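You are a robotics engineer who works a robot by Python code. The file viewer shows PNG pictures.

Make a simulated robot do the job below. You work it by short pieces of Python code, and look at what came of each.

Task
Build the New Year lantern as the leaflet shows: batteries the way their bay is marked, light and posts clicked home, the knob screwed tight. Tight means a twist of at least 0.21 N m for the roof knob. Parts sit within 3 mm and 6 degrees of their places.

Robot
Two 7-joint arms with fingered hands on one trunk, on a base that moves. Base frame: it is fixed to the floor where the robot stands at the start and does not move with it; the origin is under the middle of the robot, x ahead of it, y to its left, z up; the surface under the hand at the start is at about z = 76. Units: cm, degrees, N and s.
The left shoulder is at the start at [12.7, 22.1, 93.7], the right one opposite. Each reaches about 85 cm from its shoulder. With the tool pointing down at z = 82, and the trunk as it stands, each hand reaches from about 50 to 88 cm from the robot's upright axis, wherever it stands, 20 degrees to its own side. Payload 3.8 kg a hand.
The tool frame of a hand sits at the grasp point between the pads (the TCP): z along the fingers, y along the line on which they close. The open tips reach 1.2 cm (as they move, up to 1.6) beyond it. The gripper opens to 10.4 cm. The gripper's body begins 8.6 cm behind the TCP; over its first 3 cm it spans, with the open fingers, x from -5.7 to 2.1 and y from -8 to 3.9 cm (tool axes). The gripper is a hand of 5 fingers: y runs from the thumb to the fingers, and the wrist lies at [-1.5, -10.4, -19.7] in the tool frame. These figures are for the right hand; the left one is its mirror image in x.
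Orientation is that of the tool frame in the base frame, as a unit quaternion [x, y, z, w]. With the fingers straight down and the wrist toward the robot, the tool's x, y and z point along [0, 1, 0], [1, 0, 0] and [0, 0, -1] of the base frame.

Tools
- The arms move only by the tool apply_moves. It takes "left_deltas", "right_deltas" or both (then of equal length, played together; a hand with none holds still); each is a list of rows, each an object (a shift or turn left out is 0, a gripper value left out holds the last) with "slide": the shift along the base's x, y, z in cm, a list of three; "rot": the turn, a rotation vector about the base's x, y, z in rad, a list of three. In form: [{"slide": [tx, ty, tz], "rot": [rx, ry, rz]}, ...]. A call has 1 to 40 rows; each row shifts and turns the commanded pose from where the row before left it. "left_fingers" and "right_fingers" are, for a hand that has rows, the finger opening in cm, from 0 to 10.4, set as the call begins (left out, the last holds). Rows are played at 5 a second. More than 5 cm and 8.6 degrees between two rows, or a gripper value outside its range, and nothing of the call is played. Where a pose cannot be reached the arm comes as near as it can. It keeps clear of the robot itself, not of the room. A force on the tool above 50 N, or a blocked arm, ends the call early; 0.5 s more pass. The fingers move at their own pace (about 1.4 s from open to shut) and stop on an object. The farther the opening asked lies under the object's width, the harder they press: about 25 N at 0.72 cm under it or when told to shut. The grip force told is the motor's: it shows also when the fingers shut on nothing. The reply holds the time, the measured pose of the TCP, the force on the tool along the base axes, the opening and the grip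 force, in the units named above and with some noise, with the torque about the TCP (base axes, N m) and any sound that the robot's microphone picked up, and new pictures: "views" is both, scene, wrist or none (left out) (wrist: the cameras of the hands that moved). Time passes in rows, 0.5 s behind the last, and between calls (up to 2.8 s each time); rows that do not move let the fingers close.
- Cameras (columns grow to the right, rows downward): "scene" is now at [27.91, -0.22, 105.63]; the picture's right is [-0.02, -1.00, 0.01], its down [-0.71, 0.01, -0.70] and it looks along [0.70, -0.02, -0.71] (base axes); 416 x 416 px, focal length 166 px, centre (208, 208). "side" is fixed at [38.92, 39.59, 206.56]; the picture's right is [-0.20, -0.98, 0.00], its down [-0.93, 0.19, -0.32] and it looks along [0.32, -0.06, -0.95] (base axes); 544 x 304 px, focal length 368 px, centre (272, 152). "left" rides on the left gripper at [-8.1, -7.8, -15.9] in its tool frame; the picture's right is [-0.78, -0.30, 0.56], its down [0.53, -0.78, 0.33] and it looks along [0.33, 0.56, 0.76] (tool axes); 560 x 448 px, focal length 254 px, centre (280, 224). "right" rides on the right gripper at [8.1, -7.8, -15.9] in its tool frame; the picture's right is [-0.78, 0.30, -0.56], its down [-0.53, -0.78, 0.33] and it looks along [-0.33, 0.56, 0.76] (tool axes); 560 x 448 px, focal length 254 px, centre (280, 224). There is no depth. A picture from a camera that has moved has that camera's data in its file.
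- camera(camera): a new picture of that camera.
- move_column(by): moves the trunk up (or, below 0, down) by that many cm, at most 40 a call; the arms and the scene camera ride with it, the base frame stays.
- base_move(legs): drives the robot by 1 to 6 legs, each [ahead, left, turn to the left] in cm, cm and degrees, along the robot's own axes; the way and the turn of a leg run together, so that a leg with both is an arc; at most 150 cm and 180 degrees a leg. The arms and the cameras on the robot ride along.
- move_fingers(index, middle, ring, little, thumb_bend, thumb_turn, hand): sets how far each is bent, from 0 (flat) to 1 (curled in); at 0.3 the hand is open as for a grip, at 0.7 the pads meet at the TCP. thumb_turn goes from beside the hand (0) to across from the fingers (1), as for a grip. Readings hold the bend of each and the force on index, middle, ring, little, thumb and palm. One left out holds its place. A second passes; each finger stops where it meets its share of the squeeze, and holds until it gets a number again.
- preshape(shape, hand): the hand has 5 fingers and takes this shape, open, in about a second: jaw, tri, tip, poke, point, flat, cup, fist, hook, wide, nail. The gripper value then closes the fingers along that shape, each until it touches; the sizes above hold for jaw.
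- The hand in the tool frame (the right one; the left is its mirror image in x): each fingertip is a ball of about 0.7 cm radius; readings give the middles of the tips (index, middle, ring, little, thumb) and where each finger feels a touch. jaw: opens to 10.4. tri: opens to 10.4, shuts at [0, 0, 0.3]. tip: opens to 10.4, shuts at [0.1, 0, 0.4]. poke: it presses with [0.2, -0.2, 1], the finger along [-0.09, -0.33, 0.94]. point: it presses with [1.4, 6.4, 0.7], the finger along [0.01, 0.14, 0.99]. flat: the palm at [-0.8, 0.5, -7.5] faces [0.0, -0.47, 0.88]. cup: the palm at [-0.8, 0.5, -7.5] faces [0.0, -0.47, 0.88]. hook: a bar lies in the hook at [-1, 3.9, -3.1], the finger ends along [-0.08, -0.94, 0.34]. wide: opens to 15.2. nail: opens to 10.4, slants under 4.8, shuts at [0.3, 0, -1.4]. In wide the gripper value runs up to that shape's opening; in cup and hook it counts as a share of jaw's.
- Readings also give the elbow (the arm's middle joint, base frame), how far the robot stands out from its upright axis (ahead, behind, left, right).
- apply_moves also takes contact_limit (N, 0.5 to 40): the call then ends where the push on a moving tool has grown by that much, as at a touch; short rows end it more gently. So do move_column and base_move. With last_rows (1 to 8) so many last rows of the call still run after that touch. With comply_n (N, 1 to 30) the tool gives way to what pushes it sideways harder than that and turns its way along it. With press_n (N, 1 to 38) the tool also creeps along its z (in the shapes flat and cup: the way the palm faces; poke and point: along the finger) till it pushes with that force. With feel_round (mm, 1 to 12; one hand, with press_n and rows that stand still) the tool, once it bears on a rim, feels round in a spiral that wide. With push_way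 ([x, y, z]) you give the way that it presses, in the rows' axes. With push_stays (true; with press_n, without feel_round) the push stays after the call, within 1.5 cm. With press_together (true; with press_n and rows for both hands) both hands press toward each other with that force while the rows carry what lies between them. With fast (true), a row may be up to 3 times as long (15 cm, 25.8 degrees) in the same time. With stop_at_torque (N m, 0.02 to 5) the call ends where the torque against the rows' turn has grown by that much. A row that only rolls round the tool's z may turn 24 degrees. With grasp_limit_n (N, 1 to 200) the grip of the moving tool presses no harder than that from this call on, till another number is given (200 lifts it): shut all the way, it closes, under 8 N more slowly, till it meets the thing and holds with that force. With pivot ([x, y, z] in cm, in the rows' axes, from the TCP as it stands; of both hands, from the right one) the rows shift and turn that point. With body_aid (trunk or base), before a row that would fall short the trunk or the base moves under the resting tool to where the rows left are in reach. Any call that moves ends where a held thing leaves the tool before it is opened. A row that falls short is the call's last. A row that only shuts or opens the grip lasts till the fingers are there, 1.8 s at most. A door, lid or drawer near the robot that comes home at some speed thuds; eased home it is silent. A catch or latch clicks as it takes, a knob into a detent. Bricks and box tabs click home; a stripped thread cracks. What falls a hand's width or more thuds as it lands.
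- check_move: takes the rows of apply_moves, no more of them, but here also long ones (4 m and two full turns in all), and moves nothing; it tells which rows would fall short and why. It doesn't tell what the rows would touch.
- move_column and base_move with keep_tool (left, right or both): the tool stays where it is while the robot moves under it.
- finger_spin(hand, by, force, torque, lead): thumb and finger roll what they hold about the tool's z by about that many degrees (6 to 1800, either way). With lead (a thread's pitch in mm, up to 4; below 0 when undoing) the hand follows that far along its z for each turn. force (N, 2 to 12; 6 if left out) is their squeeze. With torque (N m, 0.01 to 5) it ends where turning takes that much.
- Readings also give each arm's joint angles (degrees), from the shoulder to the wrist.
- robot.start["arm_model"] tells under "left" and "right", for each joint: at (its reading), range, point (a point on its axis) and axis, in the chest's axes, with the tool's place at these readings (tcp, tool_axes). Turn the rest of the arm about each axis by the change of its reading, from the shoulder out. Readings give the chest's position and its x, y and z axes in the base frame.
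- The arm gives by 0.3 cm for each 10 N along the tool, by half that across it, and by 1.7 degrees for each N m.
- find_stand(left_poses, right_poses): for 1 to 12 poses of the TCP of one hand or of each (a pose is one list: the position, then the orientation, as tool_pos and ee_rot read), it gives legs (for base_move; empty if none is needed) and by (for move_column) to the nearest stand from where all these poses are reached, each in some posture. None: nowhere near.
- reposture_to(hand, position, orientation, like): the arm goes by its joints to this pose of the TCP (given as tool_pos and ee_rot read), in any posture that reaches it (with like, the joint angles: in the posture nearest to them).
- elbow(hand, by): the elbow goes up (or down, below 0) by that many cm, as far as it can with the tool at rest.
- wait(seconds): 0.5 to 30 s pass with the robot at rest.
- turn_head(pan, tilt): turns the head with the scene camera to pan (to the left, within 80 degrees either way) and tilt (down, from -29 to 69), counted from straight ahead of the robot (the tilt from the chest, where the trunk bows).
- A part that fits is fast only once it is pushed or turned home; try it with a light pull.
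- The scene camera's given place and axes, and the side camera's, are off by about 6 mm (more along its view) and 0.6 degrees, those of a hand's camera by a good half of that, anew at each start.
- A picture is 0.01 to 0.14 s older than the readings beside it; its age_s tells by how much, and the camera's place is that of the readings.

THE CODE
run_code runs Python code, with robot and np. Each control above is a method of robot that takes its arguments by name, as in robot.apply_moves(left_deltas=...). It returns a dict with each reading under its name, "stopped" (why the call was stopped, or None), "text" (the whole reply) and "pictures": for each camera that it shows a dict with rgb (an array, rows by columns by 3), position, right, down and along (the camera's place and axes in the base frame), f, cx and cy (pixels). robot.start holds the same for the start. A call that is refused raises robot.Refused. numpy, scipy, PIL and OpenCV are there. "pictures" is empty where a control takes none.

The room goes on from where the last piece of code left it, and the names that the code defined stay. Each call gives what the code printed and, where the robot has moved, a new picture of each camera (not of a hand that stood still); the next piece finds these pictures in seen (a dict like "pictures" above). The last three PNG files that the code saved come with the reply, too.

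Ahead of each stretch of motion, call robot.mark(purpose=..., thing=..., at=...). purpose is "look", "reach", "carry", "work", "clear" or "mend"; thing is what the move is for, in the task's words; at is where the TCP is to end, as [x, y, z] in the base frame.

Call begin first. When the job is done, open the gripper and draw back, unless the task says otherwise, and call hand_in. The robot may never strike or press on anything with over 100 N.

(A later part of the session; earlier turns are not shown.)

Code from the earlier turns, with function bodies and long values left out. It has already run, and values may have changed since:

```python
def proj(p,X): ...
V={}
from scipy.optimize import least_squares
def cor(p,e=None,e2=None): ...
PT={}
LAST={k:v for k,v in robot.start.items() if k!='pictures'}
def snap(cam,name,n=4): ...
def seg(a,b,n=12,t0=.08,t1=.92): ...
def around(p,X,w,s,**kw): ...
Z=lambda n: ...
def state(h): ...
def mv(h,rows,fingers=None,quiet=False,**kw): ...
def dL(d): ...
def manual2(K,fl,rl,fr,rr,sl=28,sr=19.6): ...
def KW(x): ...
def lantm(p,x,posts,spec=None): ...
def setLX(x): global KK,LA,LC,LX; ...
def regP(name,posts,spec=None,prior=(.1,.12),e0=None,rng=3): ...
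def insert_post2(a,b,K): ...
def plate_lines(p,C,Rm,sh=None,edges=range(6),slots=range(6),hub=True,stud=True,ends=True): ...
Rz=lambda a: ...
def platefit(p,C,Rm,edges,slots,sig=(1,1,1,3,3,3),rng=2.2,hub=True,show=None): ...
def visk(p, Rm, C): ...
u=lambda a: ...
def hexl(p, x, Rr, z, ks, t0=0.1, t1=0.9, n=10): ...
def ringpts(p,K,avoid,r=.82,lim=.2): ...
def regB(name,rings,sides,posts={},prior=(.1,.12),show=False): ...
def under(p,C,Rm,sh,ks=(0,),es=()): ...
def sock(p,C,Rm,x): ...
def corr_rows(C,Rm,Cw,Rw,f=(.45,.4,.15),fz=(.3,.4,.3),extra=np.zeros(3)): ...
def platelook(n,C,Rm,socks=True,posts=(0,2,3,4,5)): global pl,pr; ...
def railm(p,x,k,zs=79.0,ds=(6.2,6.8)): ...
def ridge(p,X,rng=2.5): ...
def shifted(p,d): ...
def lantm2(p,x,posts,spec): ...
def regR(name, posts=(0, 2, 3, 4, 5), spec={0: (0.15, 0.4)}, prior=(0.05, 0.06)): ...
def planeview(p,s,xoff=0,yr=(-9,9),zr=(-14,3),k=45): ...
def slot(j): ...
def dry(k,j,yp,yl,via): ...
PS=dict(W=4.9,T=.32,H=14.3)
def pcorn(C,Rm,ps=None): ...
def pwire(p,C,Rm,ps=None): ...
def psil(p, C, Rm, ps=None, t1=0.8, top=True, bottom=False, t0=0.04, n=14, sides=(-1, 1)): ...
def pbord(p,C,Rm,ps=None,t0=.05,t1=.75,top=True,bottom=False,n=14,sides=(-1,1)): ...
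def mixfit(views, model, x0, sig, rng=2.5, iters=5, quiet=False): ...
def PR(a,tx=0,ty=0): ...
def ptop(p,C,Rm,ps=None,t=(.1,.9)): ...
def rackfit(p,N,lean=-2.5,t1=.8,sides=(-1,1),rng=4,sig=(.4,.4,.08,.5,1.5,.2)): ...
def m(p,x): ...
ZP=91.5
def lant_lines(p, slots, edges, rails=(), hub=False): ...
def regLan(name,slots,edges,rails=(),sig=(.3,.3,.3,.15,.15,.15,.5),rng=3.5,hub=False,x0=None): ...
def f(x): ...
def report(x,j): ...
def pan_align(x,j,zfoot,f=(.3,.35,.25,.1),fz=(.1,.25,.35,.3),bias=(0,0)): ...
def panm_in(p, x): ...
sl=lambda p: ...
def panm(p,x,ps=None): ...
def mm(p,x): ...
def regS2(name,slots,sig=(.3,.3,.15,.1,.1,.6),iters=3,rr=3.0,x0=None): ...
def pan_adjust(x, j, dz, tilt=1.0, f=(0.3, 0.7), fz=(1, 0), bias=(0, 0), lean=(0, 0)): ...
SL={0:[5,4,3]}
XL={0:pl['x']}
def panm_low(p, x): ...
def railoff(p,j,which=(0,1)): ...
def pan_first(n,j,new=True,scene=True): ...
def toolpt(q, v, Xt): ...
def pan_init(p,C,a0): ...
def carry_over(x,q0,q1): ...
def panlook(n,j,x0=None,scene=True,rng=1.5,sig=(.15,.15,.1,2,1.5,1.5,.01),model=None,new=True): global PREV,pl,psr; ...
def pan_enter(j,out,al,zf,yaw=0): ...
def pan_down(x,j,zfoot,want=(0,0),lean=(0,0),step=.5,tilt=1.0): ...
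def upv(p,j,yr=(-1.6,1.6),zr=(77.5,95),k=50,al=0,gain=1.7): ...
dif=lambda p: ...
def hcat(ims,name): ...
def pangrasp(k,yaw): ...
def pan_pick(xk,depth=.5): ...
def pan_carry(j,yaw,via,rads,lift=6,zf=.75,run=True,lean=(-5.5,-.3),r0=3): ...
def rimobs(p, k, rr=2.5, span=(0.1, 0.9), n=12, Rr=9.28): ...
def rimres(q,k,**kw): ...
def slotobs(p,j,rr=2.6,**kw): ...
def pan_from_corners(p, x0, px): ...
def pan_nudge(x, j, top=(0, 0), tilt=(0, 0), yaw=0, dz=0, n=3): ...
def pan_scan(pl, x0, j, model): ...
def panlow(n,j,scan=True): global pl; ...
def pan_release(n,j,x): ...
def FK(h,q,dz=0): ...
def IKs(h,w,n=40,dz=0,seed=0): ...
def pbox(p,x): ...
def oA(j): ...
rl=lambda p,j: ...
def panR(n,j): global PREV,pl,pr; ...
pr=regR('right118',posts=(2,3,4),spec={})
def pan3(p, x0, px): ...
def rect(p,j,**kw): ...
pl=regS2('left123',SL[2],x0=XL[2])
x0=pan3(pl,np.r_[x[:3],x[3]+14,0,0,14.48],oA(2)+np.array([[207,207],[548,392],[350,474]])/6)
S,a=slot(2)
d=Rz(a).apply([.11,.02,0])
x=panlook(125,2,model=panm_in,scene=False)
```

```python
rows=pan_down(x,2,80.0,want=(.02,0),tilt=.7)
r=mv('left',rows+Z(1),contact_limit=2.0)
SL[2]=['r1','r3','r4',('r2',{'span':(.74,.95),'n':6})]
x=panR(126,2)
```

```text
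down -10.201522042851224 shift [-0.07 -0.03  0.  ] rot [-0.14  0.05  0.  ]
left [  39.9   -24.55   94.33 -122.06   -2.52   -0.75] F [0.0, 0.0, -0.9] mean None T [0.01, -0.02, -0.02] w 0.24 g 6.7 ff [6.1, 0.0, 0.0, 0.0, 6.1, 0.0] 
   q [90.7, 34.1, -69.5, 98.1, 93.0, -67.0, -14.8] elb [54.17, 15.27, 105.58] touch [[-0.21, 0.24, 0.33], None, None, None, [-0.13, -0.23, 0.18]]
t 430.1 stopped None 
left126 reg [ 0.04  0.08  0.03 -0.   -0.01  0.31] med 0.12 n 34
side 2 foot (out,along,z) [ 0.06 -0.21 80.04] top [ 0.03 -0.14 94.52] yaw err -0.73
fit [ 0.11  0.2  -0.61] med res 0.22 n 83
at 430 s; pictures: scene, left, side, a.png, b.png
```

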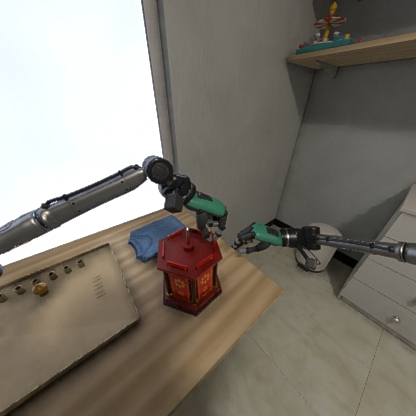

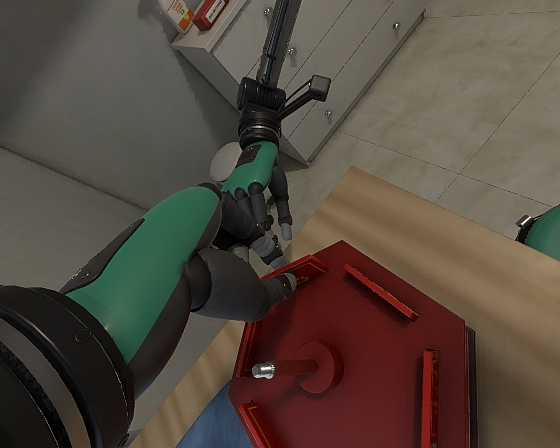

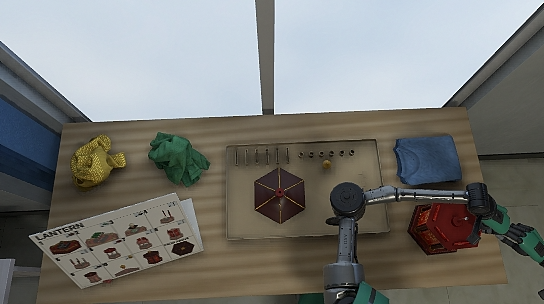

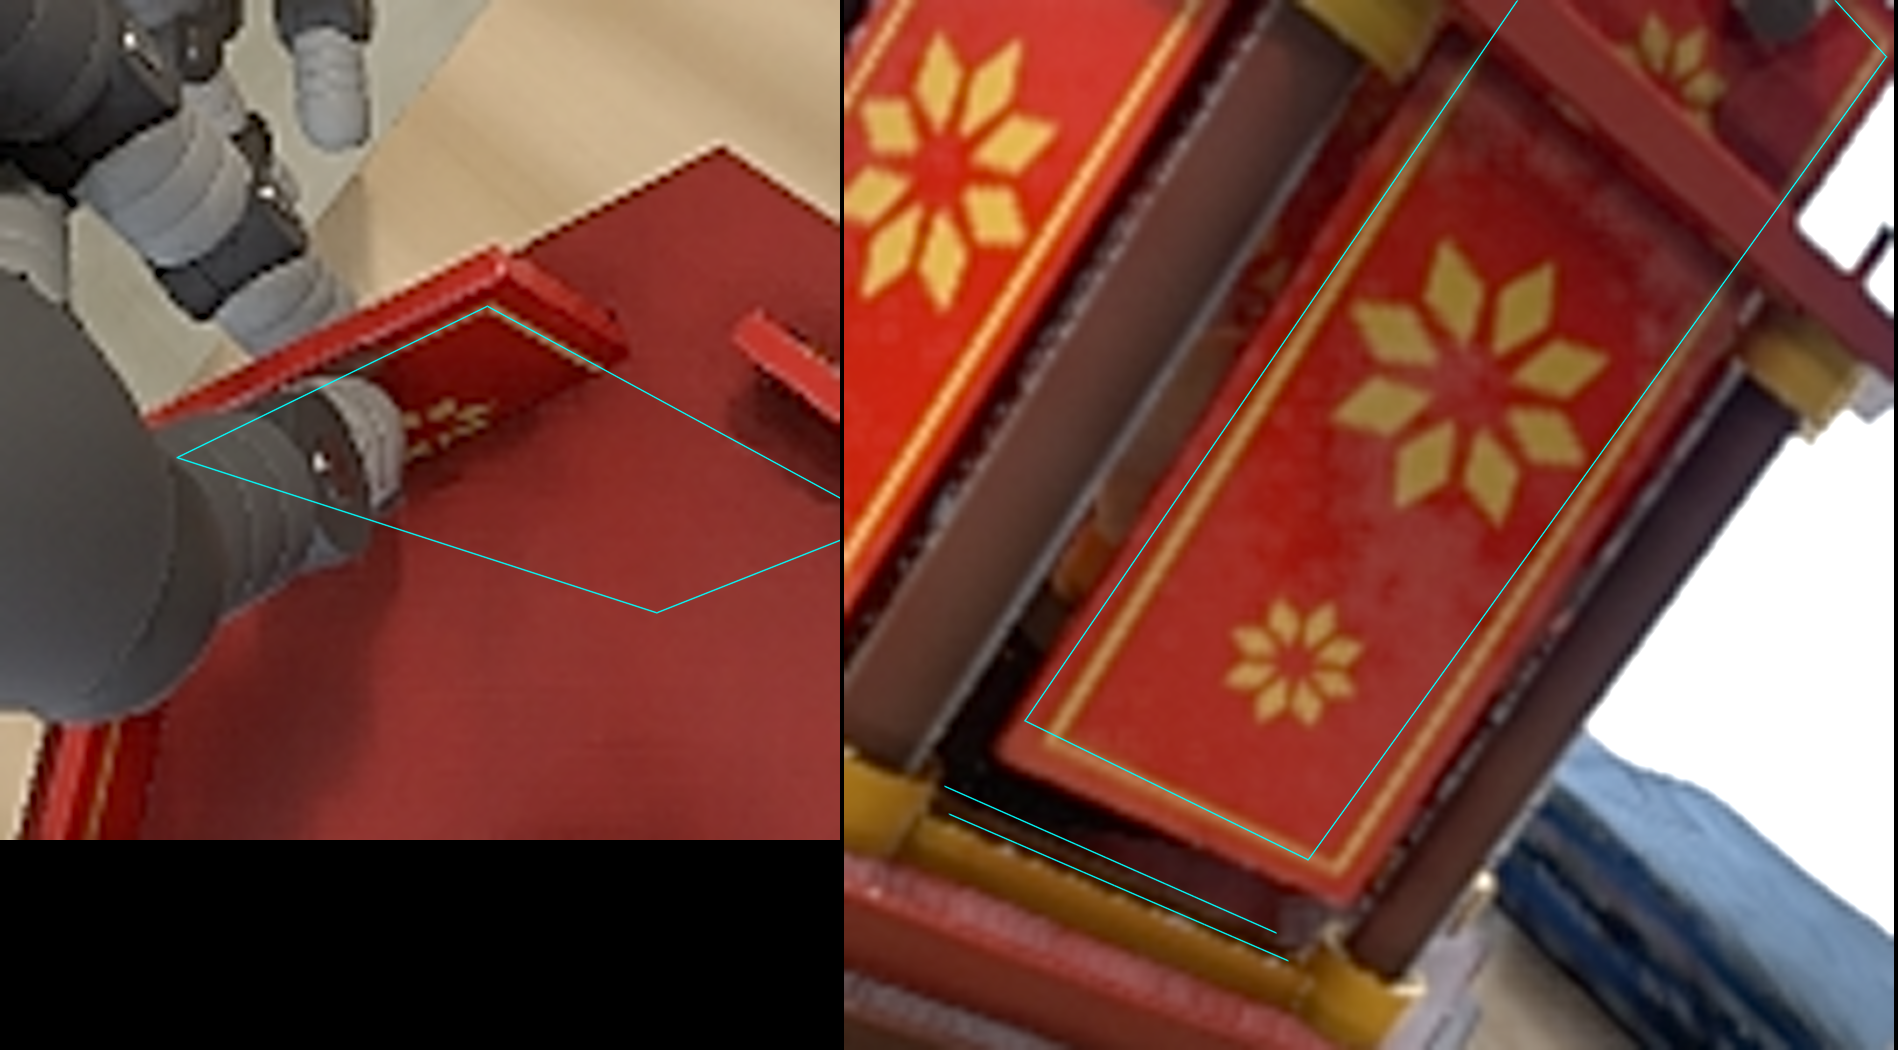

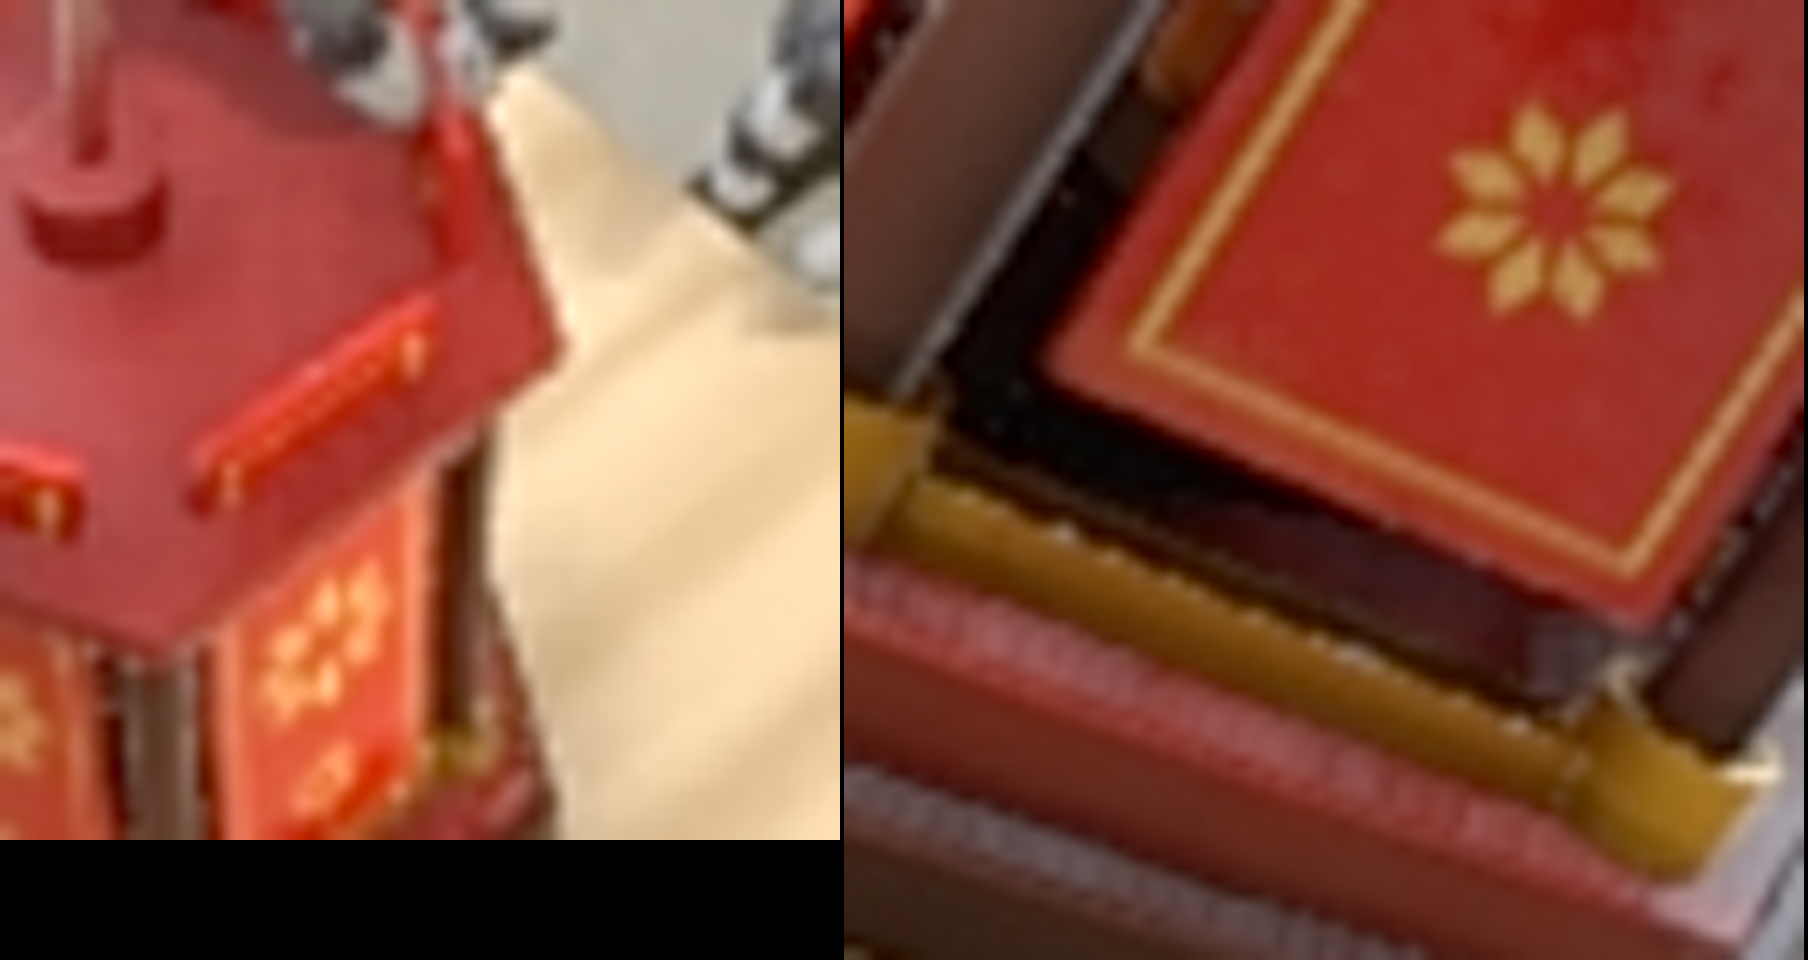

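```python
def panm_R(p,x):
    ps=PS; C=x[:3]; Rm=PR(*x[3:6]); c=pcorn(C,Rm,ps); v=Rm.inv().apply(p['position']-C); i=1 if v[0]>0 else -1; j=1 if v[1]>0 else -1
    P=lambda a,z:C+Rm.apply([a*ps['bx'],j*ps['T']/2,-z]); H=ps['H']; b=ps['bz']; tm=x[2]-ZP
    if p['cam']=='left':
        return [proj(p,seg(c[i,-j,0],c[-i,-j,0],6,.04,.36))],[proj(p,seg(P(i,b),P(-i,b),10,.05,.32)),proj(p,seg(P(i,b+.2),P(i,tm-.2),12,0,1))]
    return [],[proj(p,seg(P(1,H-b),P(-1,H-b),20,.06,.94))]+[proj(p,seg(P(k,tm+1.5),P(k,H-b-.3),14,0,1)) for k in (-1,1)]
def footR(pr,x,px):
    def f(y):
        x_=x.copy(); x_[3:6]=y; C=x_[:3]; Rm=PR(*y); v=Rm.inv().apply(pr['position']-C); j=1 if v[1]>0 else -1
        Q=proj(pr,np.array([C+Rm.apply([a*PS['bx'],j*PS['T']/2,-(PS['H']-PS['bz'])]) for a in (-1,1)])); Q=Q[np.argsort(Q[:,0])]
        return np.r_[(Q-px).ravel(),(y-x[3:6])/[2,1.5,3]*.3]
    s=least_squares(f,x[3:6]); x_=x.copy(); x_[3:6]=s.x; print(s.fun); return x_
o=np.floor(proj(pr,np.r_[slot(2)[0][:2],80])-40)
x0=footR(pr,x,o+np.array([[1140-844,342],[1628-844,571]])/12); report(x0,2)
x1=mixfit([pl,pr],panm_R,x0,sig=(.15,.15,.1,2,1.5,1.5,.01),rng=1.5); report(x1,2); print(railoff(pr,2,which=(1,)))
xl=mixfit([pl],panm_R,x0,sig=(.15,.15,.05,2,1.5,1.5,.01),rng=1.5); report(xl,2)
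hcat([around(pl,np.r_[slot(2)[0][:2],ZP],40,10,gain=1.5,lines=sum(panm_R(pl,x1),[])),around(pr,np.r_[slot(2)[0][:2],85],75,7,gain=1.5,lines=pbox(pr,x1)+rl(pr,2))],'a.png')
```

```text
[ 0.03  0.09 -0.08 -0.06 -0.21 -0.06 -0.16]
side 2 foot (out,along,z) [ 0.15  0.19 80.04] top [ 0.03 -0.14 94.52] yaw err -2.11
fit [ 39.73 -24.49  94.54 -37.34  -0.68  -1.35  14.48] med 0.17 n 76
side 2 foot (out,along,z) [ 0.22  0.13 80.06] top [ 0.04 -0.2  94.54] yaw err -1.84
[0.62]
fit [ 39.75 -24.53  94.52 -37.18  -0.68  -1.15  14.48] med 0.06 n 28
side 2 foot (out,along,z) [ 0.24  0.12 80.04] top [ 0.06 -0.17 94.52] yaw err -1.68
at 430 s; pictures: a.png
```

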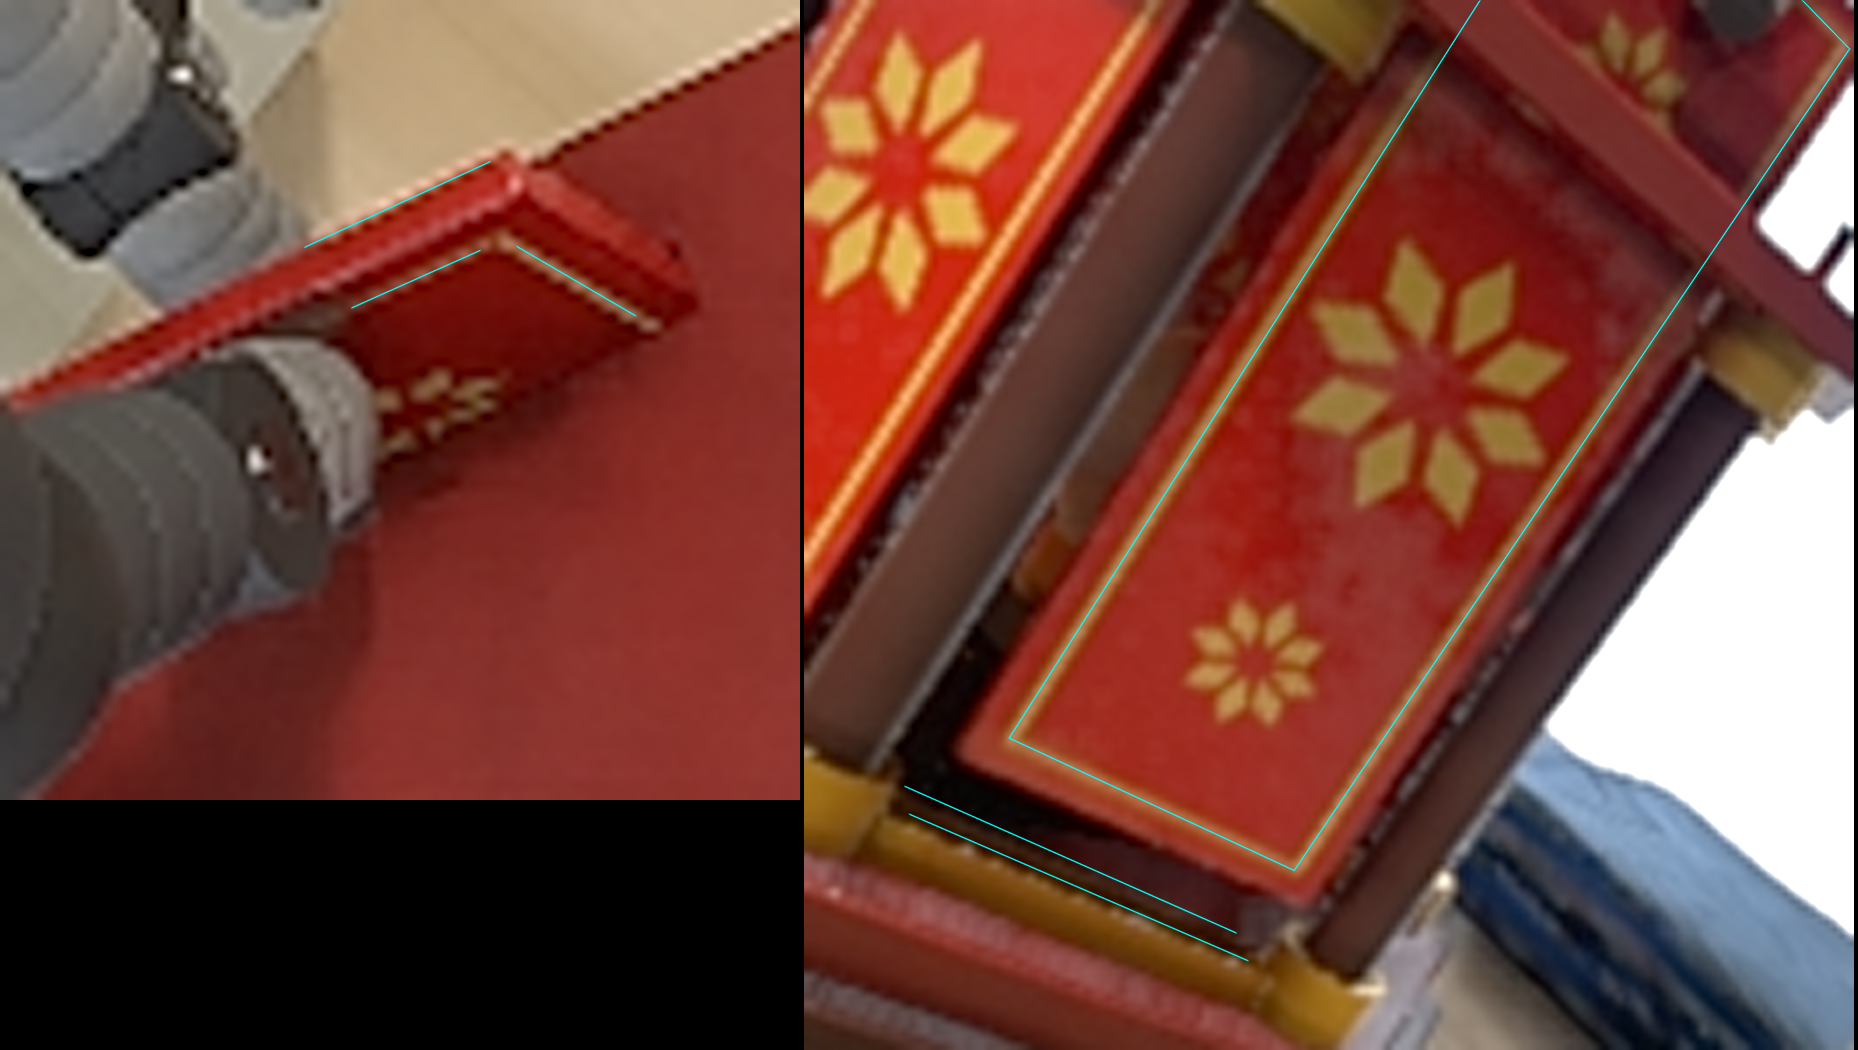

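```python
x=x1.copy(); x[4]=0; PREV=(x,pl)
r=mv('left',pan_nudge(x,2,top=(-.02,.16),tilt=(0,.6),yaw=1.5,dz=-.3)+Z(1),contact_limit=2.0)
x=panR(127,2)
x1=mixfit([pl,pr],panm_R,x,sig=(.15,.15,.1,2,1.5,1.5,.01),rng=2.5); report(x1,2)
hcat([around(pl,np.r_[slot(2)[0][:2],ZP],40,10,gain=1.5,lines=sum(panm_R(pl,x1),[])),around(pr,np.r_[slot(2)[0][:2],85],75,7,gain=1.5,lines=pbox(pr,x1)+rl(pr,2))],'a.png')
```

```text
shift [ 0.14 -0.08 -0.3 ] rot [0.47 0.66 1.5 ]
left [  40.02  -24.71   94.   -120.42   -2.31   -1.5 ] F [0.2, 0.4, 0.8] mean None T [0.0, 0.03, -0.02] w 0.24 g 6.7 ff [6.2, 0.1, 0.1, 0.1, 6.2, 0.0] 
   q [90.6, 33.9, -69.7, 97.8, 92.4, -66.9, -13.1] elb [54.24, 15.04, 104.99] touch [[-0.11, 0.26, 0.32], None, None, None, [-0.08, -0.24, 0.28]]
t 431.2 stopped None 
left127 reg [ 0.08  0.13  0.06 -0.   -0.    0.27] med 0.15 n 34
side 2 foot (out,along,z) [ 0.08  0.13 79.79] top [ 0.12 -0.03 94.27] yaw err -0.27
fit [ 0.13  0.19 -0.61] med res 0.21 n 85
fit [ 39.82 -24.65  94.29 -36.13  -0.14  -0.08  14.48] med 0.19 n 76
side 2 foot (out,along,z) [ 0.16 -0.02 79.81] top [ 0.12 -0.04 94.29] yaw err -0.63
at 431 s; pictures: scene, side, b.png, a.png
```

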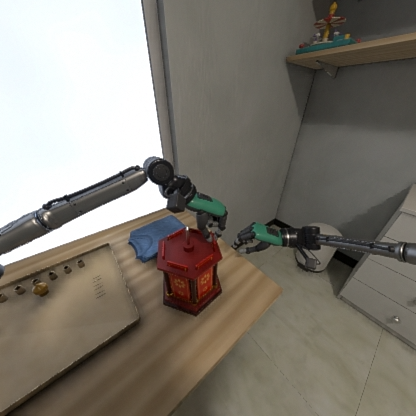

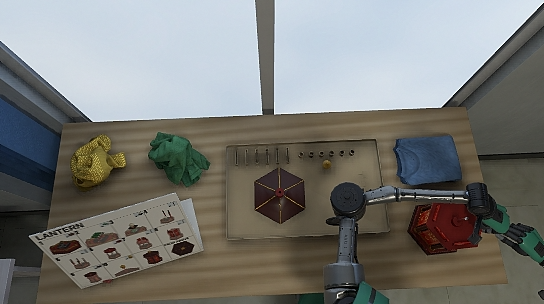

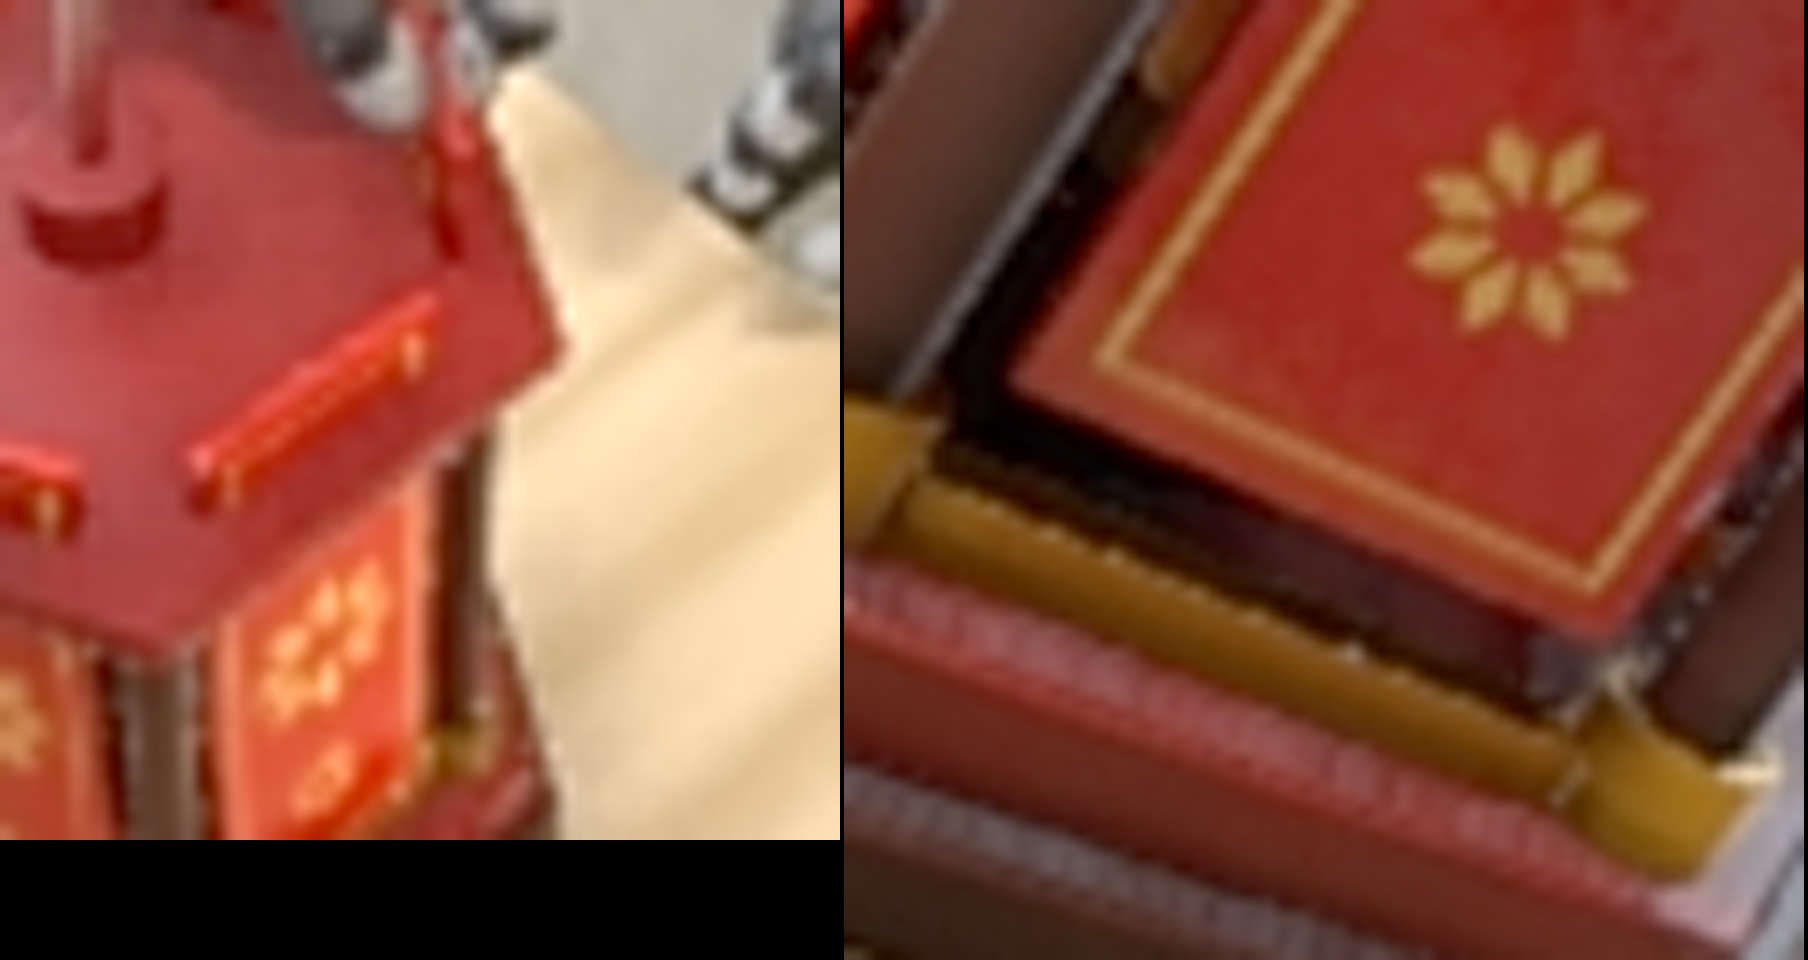

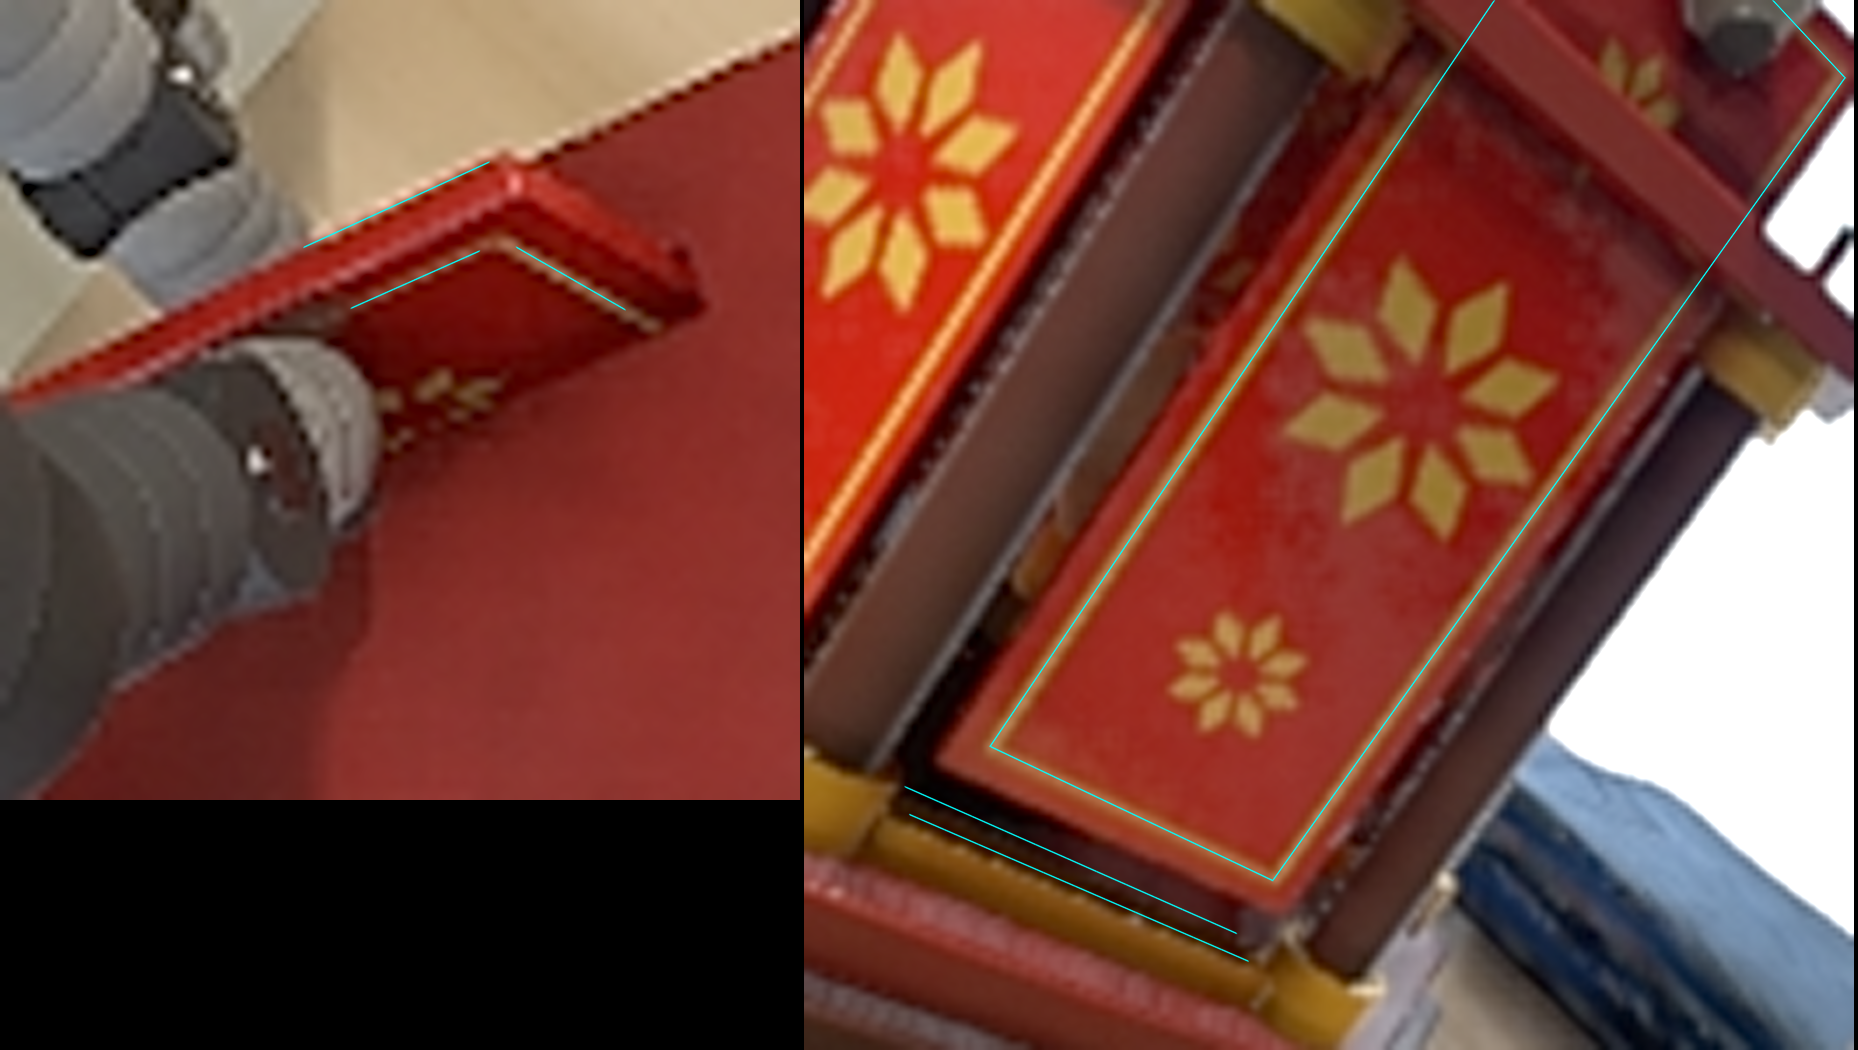

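```python
PREV=(x1,pl); d=Rz(slot(2)[1]).apply([-.03,0,0])
r=mv('left',[[d[0],d[1],-.3],[0,0,-.25],[0,0,-.2],[0,0,-.15],[0,0,-.1]]+Z(3),contact_limit=1.8)
x=panR(128,2)
```

```text
left [  40.01  -24.71   93.04 -120.32   -2.33   -1.5 ] F [-0.1, -0.4, -0.8] mean [0.1, 0.32, -0.06] T [0.0, -0.02, -0.02] w 0.24 g 7.5 ff [6.1, 0.1, 0.1, 0.0, 6.1, 0.1] 
   q [89.6, 34.1, -70.1, 98.1, 91.7, -66.0, -13.3] elb [54.37, 15.45, 104.94] touch [[-0.13, 0.23, 0.29], None, None, None, [-0.07, -0.22, 0.26]]
t 432.9 stopped None 
left128 reg [ 0.14  0.2   0.11 -0.01 -0.01  0.41] med 0.18 n 33
side 2 foot (out,along,z) [ 0.13 -0.04 78.88] top [ 0.08 -0.06 93.36] yaw err -0.55
fit [ 0.12  0.2  -0.61] med res 0.19 n 84
at 433 s; pictures: scene, left, side, a.png, b.png
```

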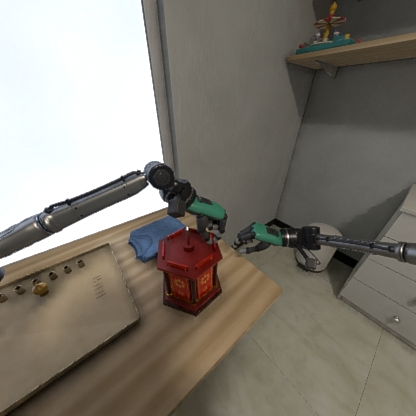

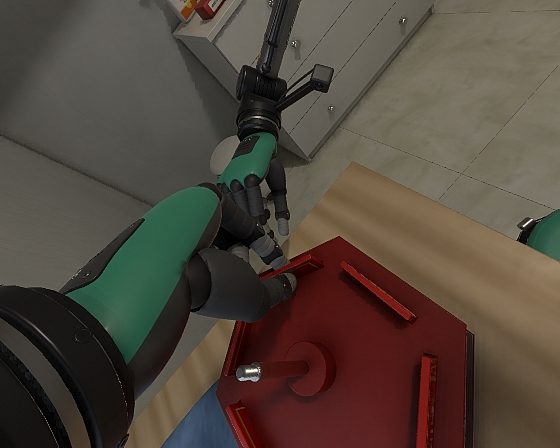

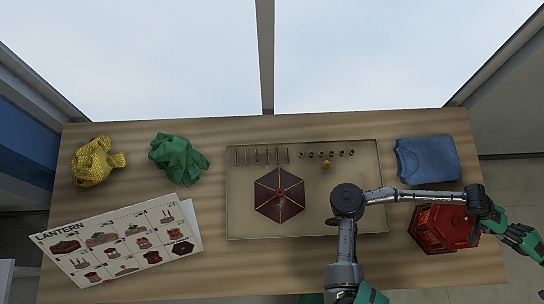

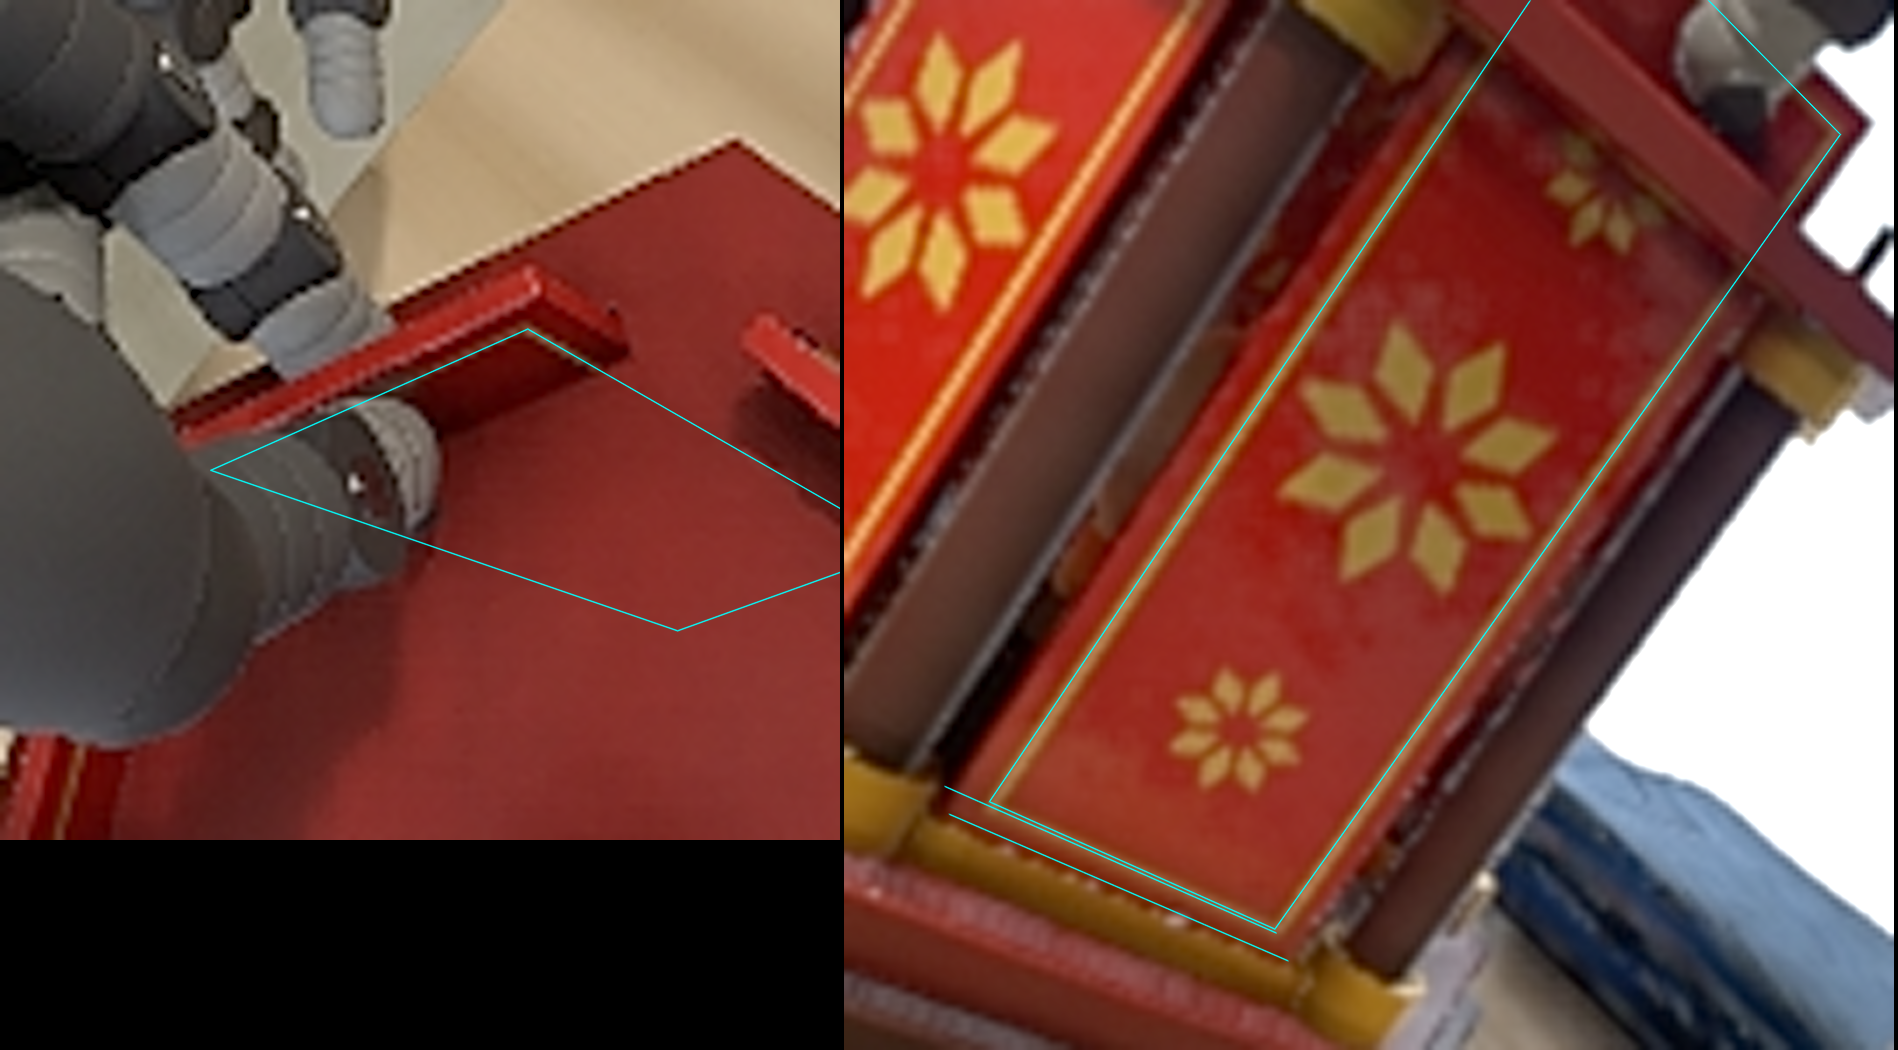

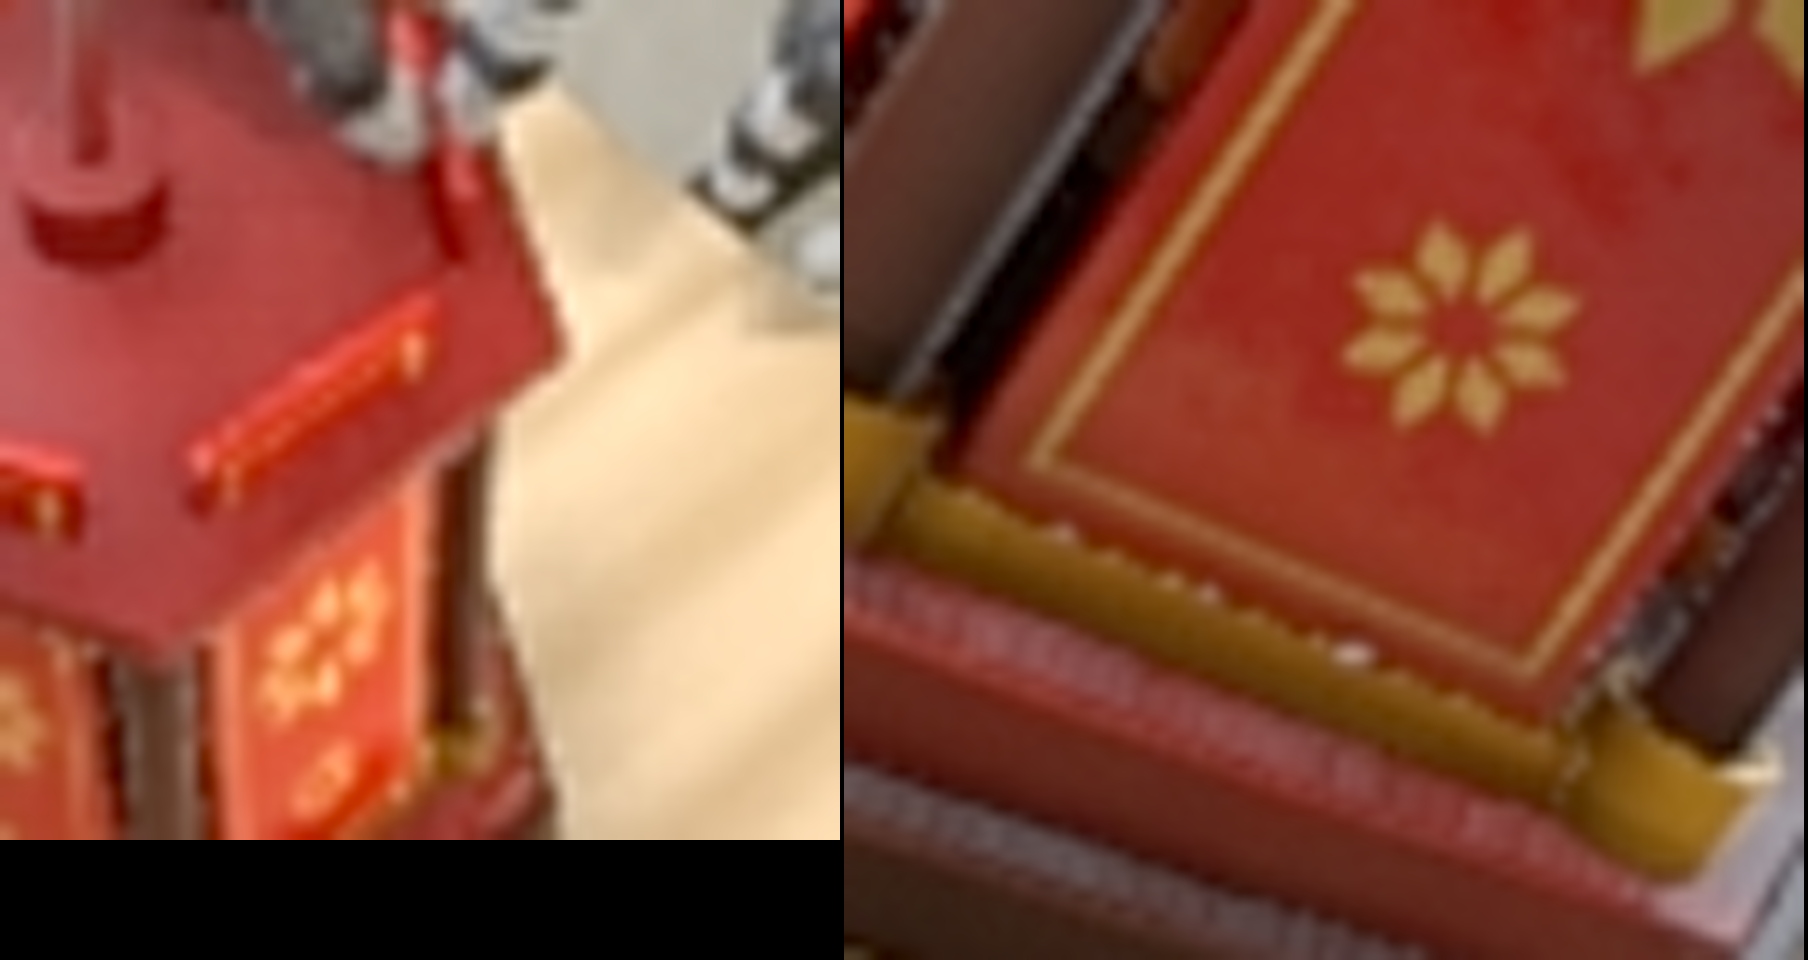

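```python
s=state('left'); robot.mark(purpose='clear',thing='panel',at=[float(s[0]),float(s[1]),101.0])
mv('left',[[0,0,0],[0,0,0.05],[0,0,.15]],fingers=1.6,quiet=True)
x=panR(129,2)
xs=x.copy(); xs[2]=92.76
hcat([around(pl,np.r_[slot(2)[0][:2],ZP],60,7,gain=1.5,lines=pbox(pl,xs)),around(pr,np.r_[slot(2)[0][:2],85],75,7,gain=1.5,lines=pbox(pr,xs))],'a.png')
hcat([around(cor(V[n]),PT['Rh']-[0,0,2],105,3,gain=1.5) for n in ('left72','left90','left101')],'b.png')
hcat([around(cor(V['right118']),PT['Rh']-[0,0,2],40,10,gain=1.3),around(cor(V['right113']),PT['knob']-[0,0,2],20,20,gain=1.3)],'c.png')
```

```text
left129 reg [ 0.11  0.15  0.08 -0.   -0.01  0.33] med 0.14 n 32
side 2 foot (out,along,z) [ 0.13 -0.02 79.01] top [ 0.1  -0.04 93.49] yaw err -0.59
fit [ 0.12  0.2  -0.63] med res 0.21 n 86
at 435 s; pictures: scene, left, side, a.png, b.png, c.png
```

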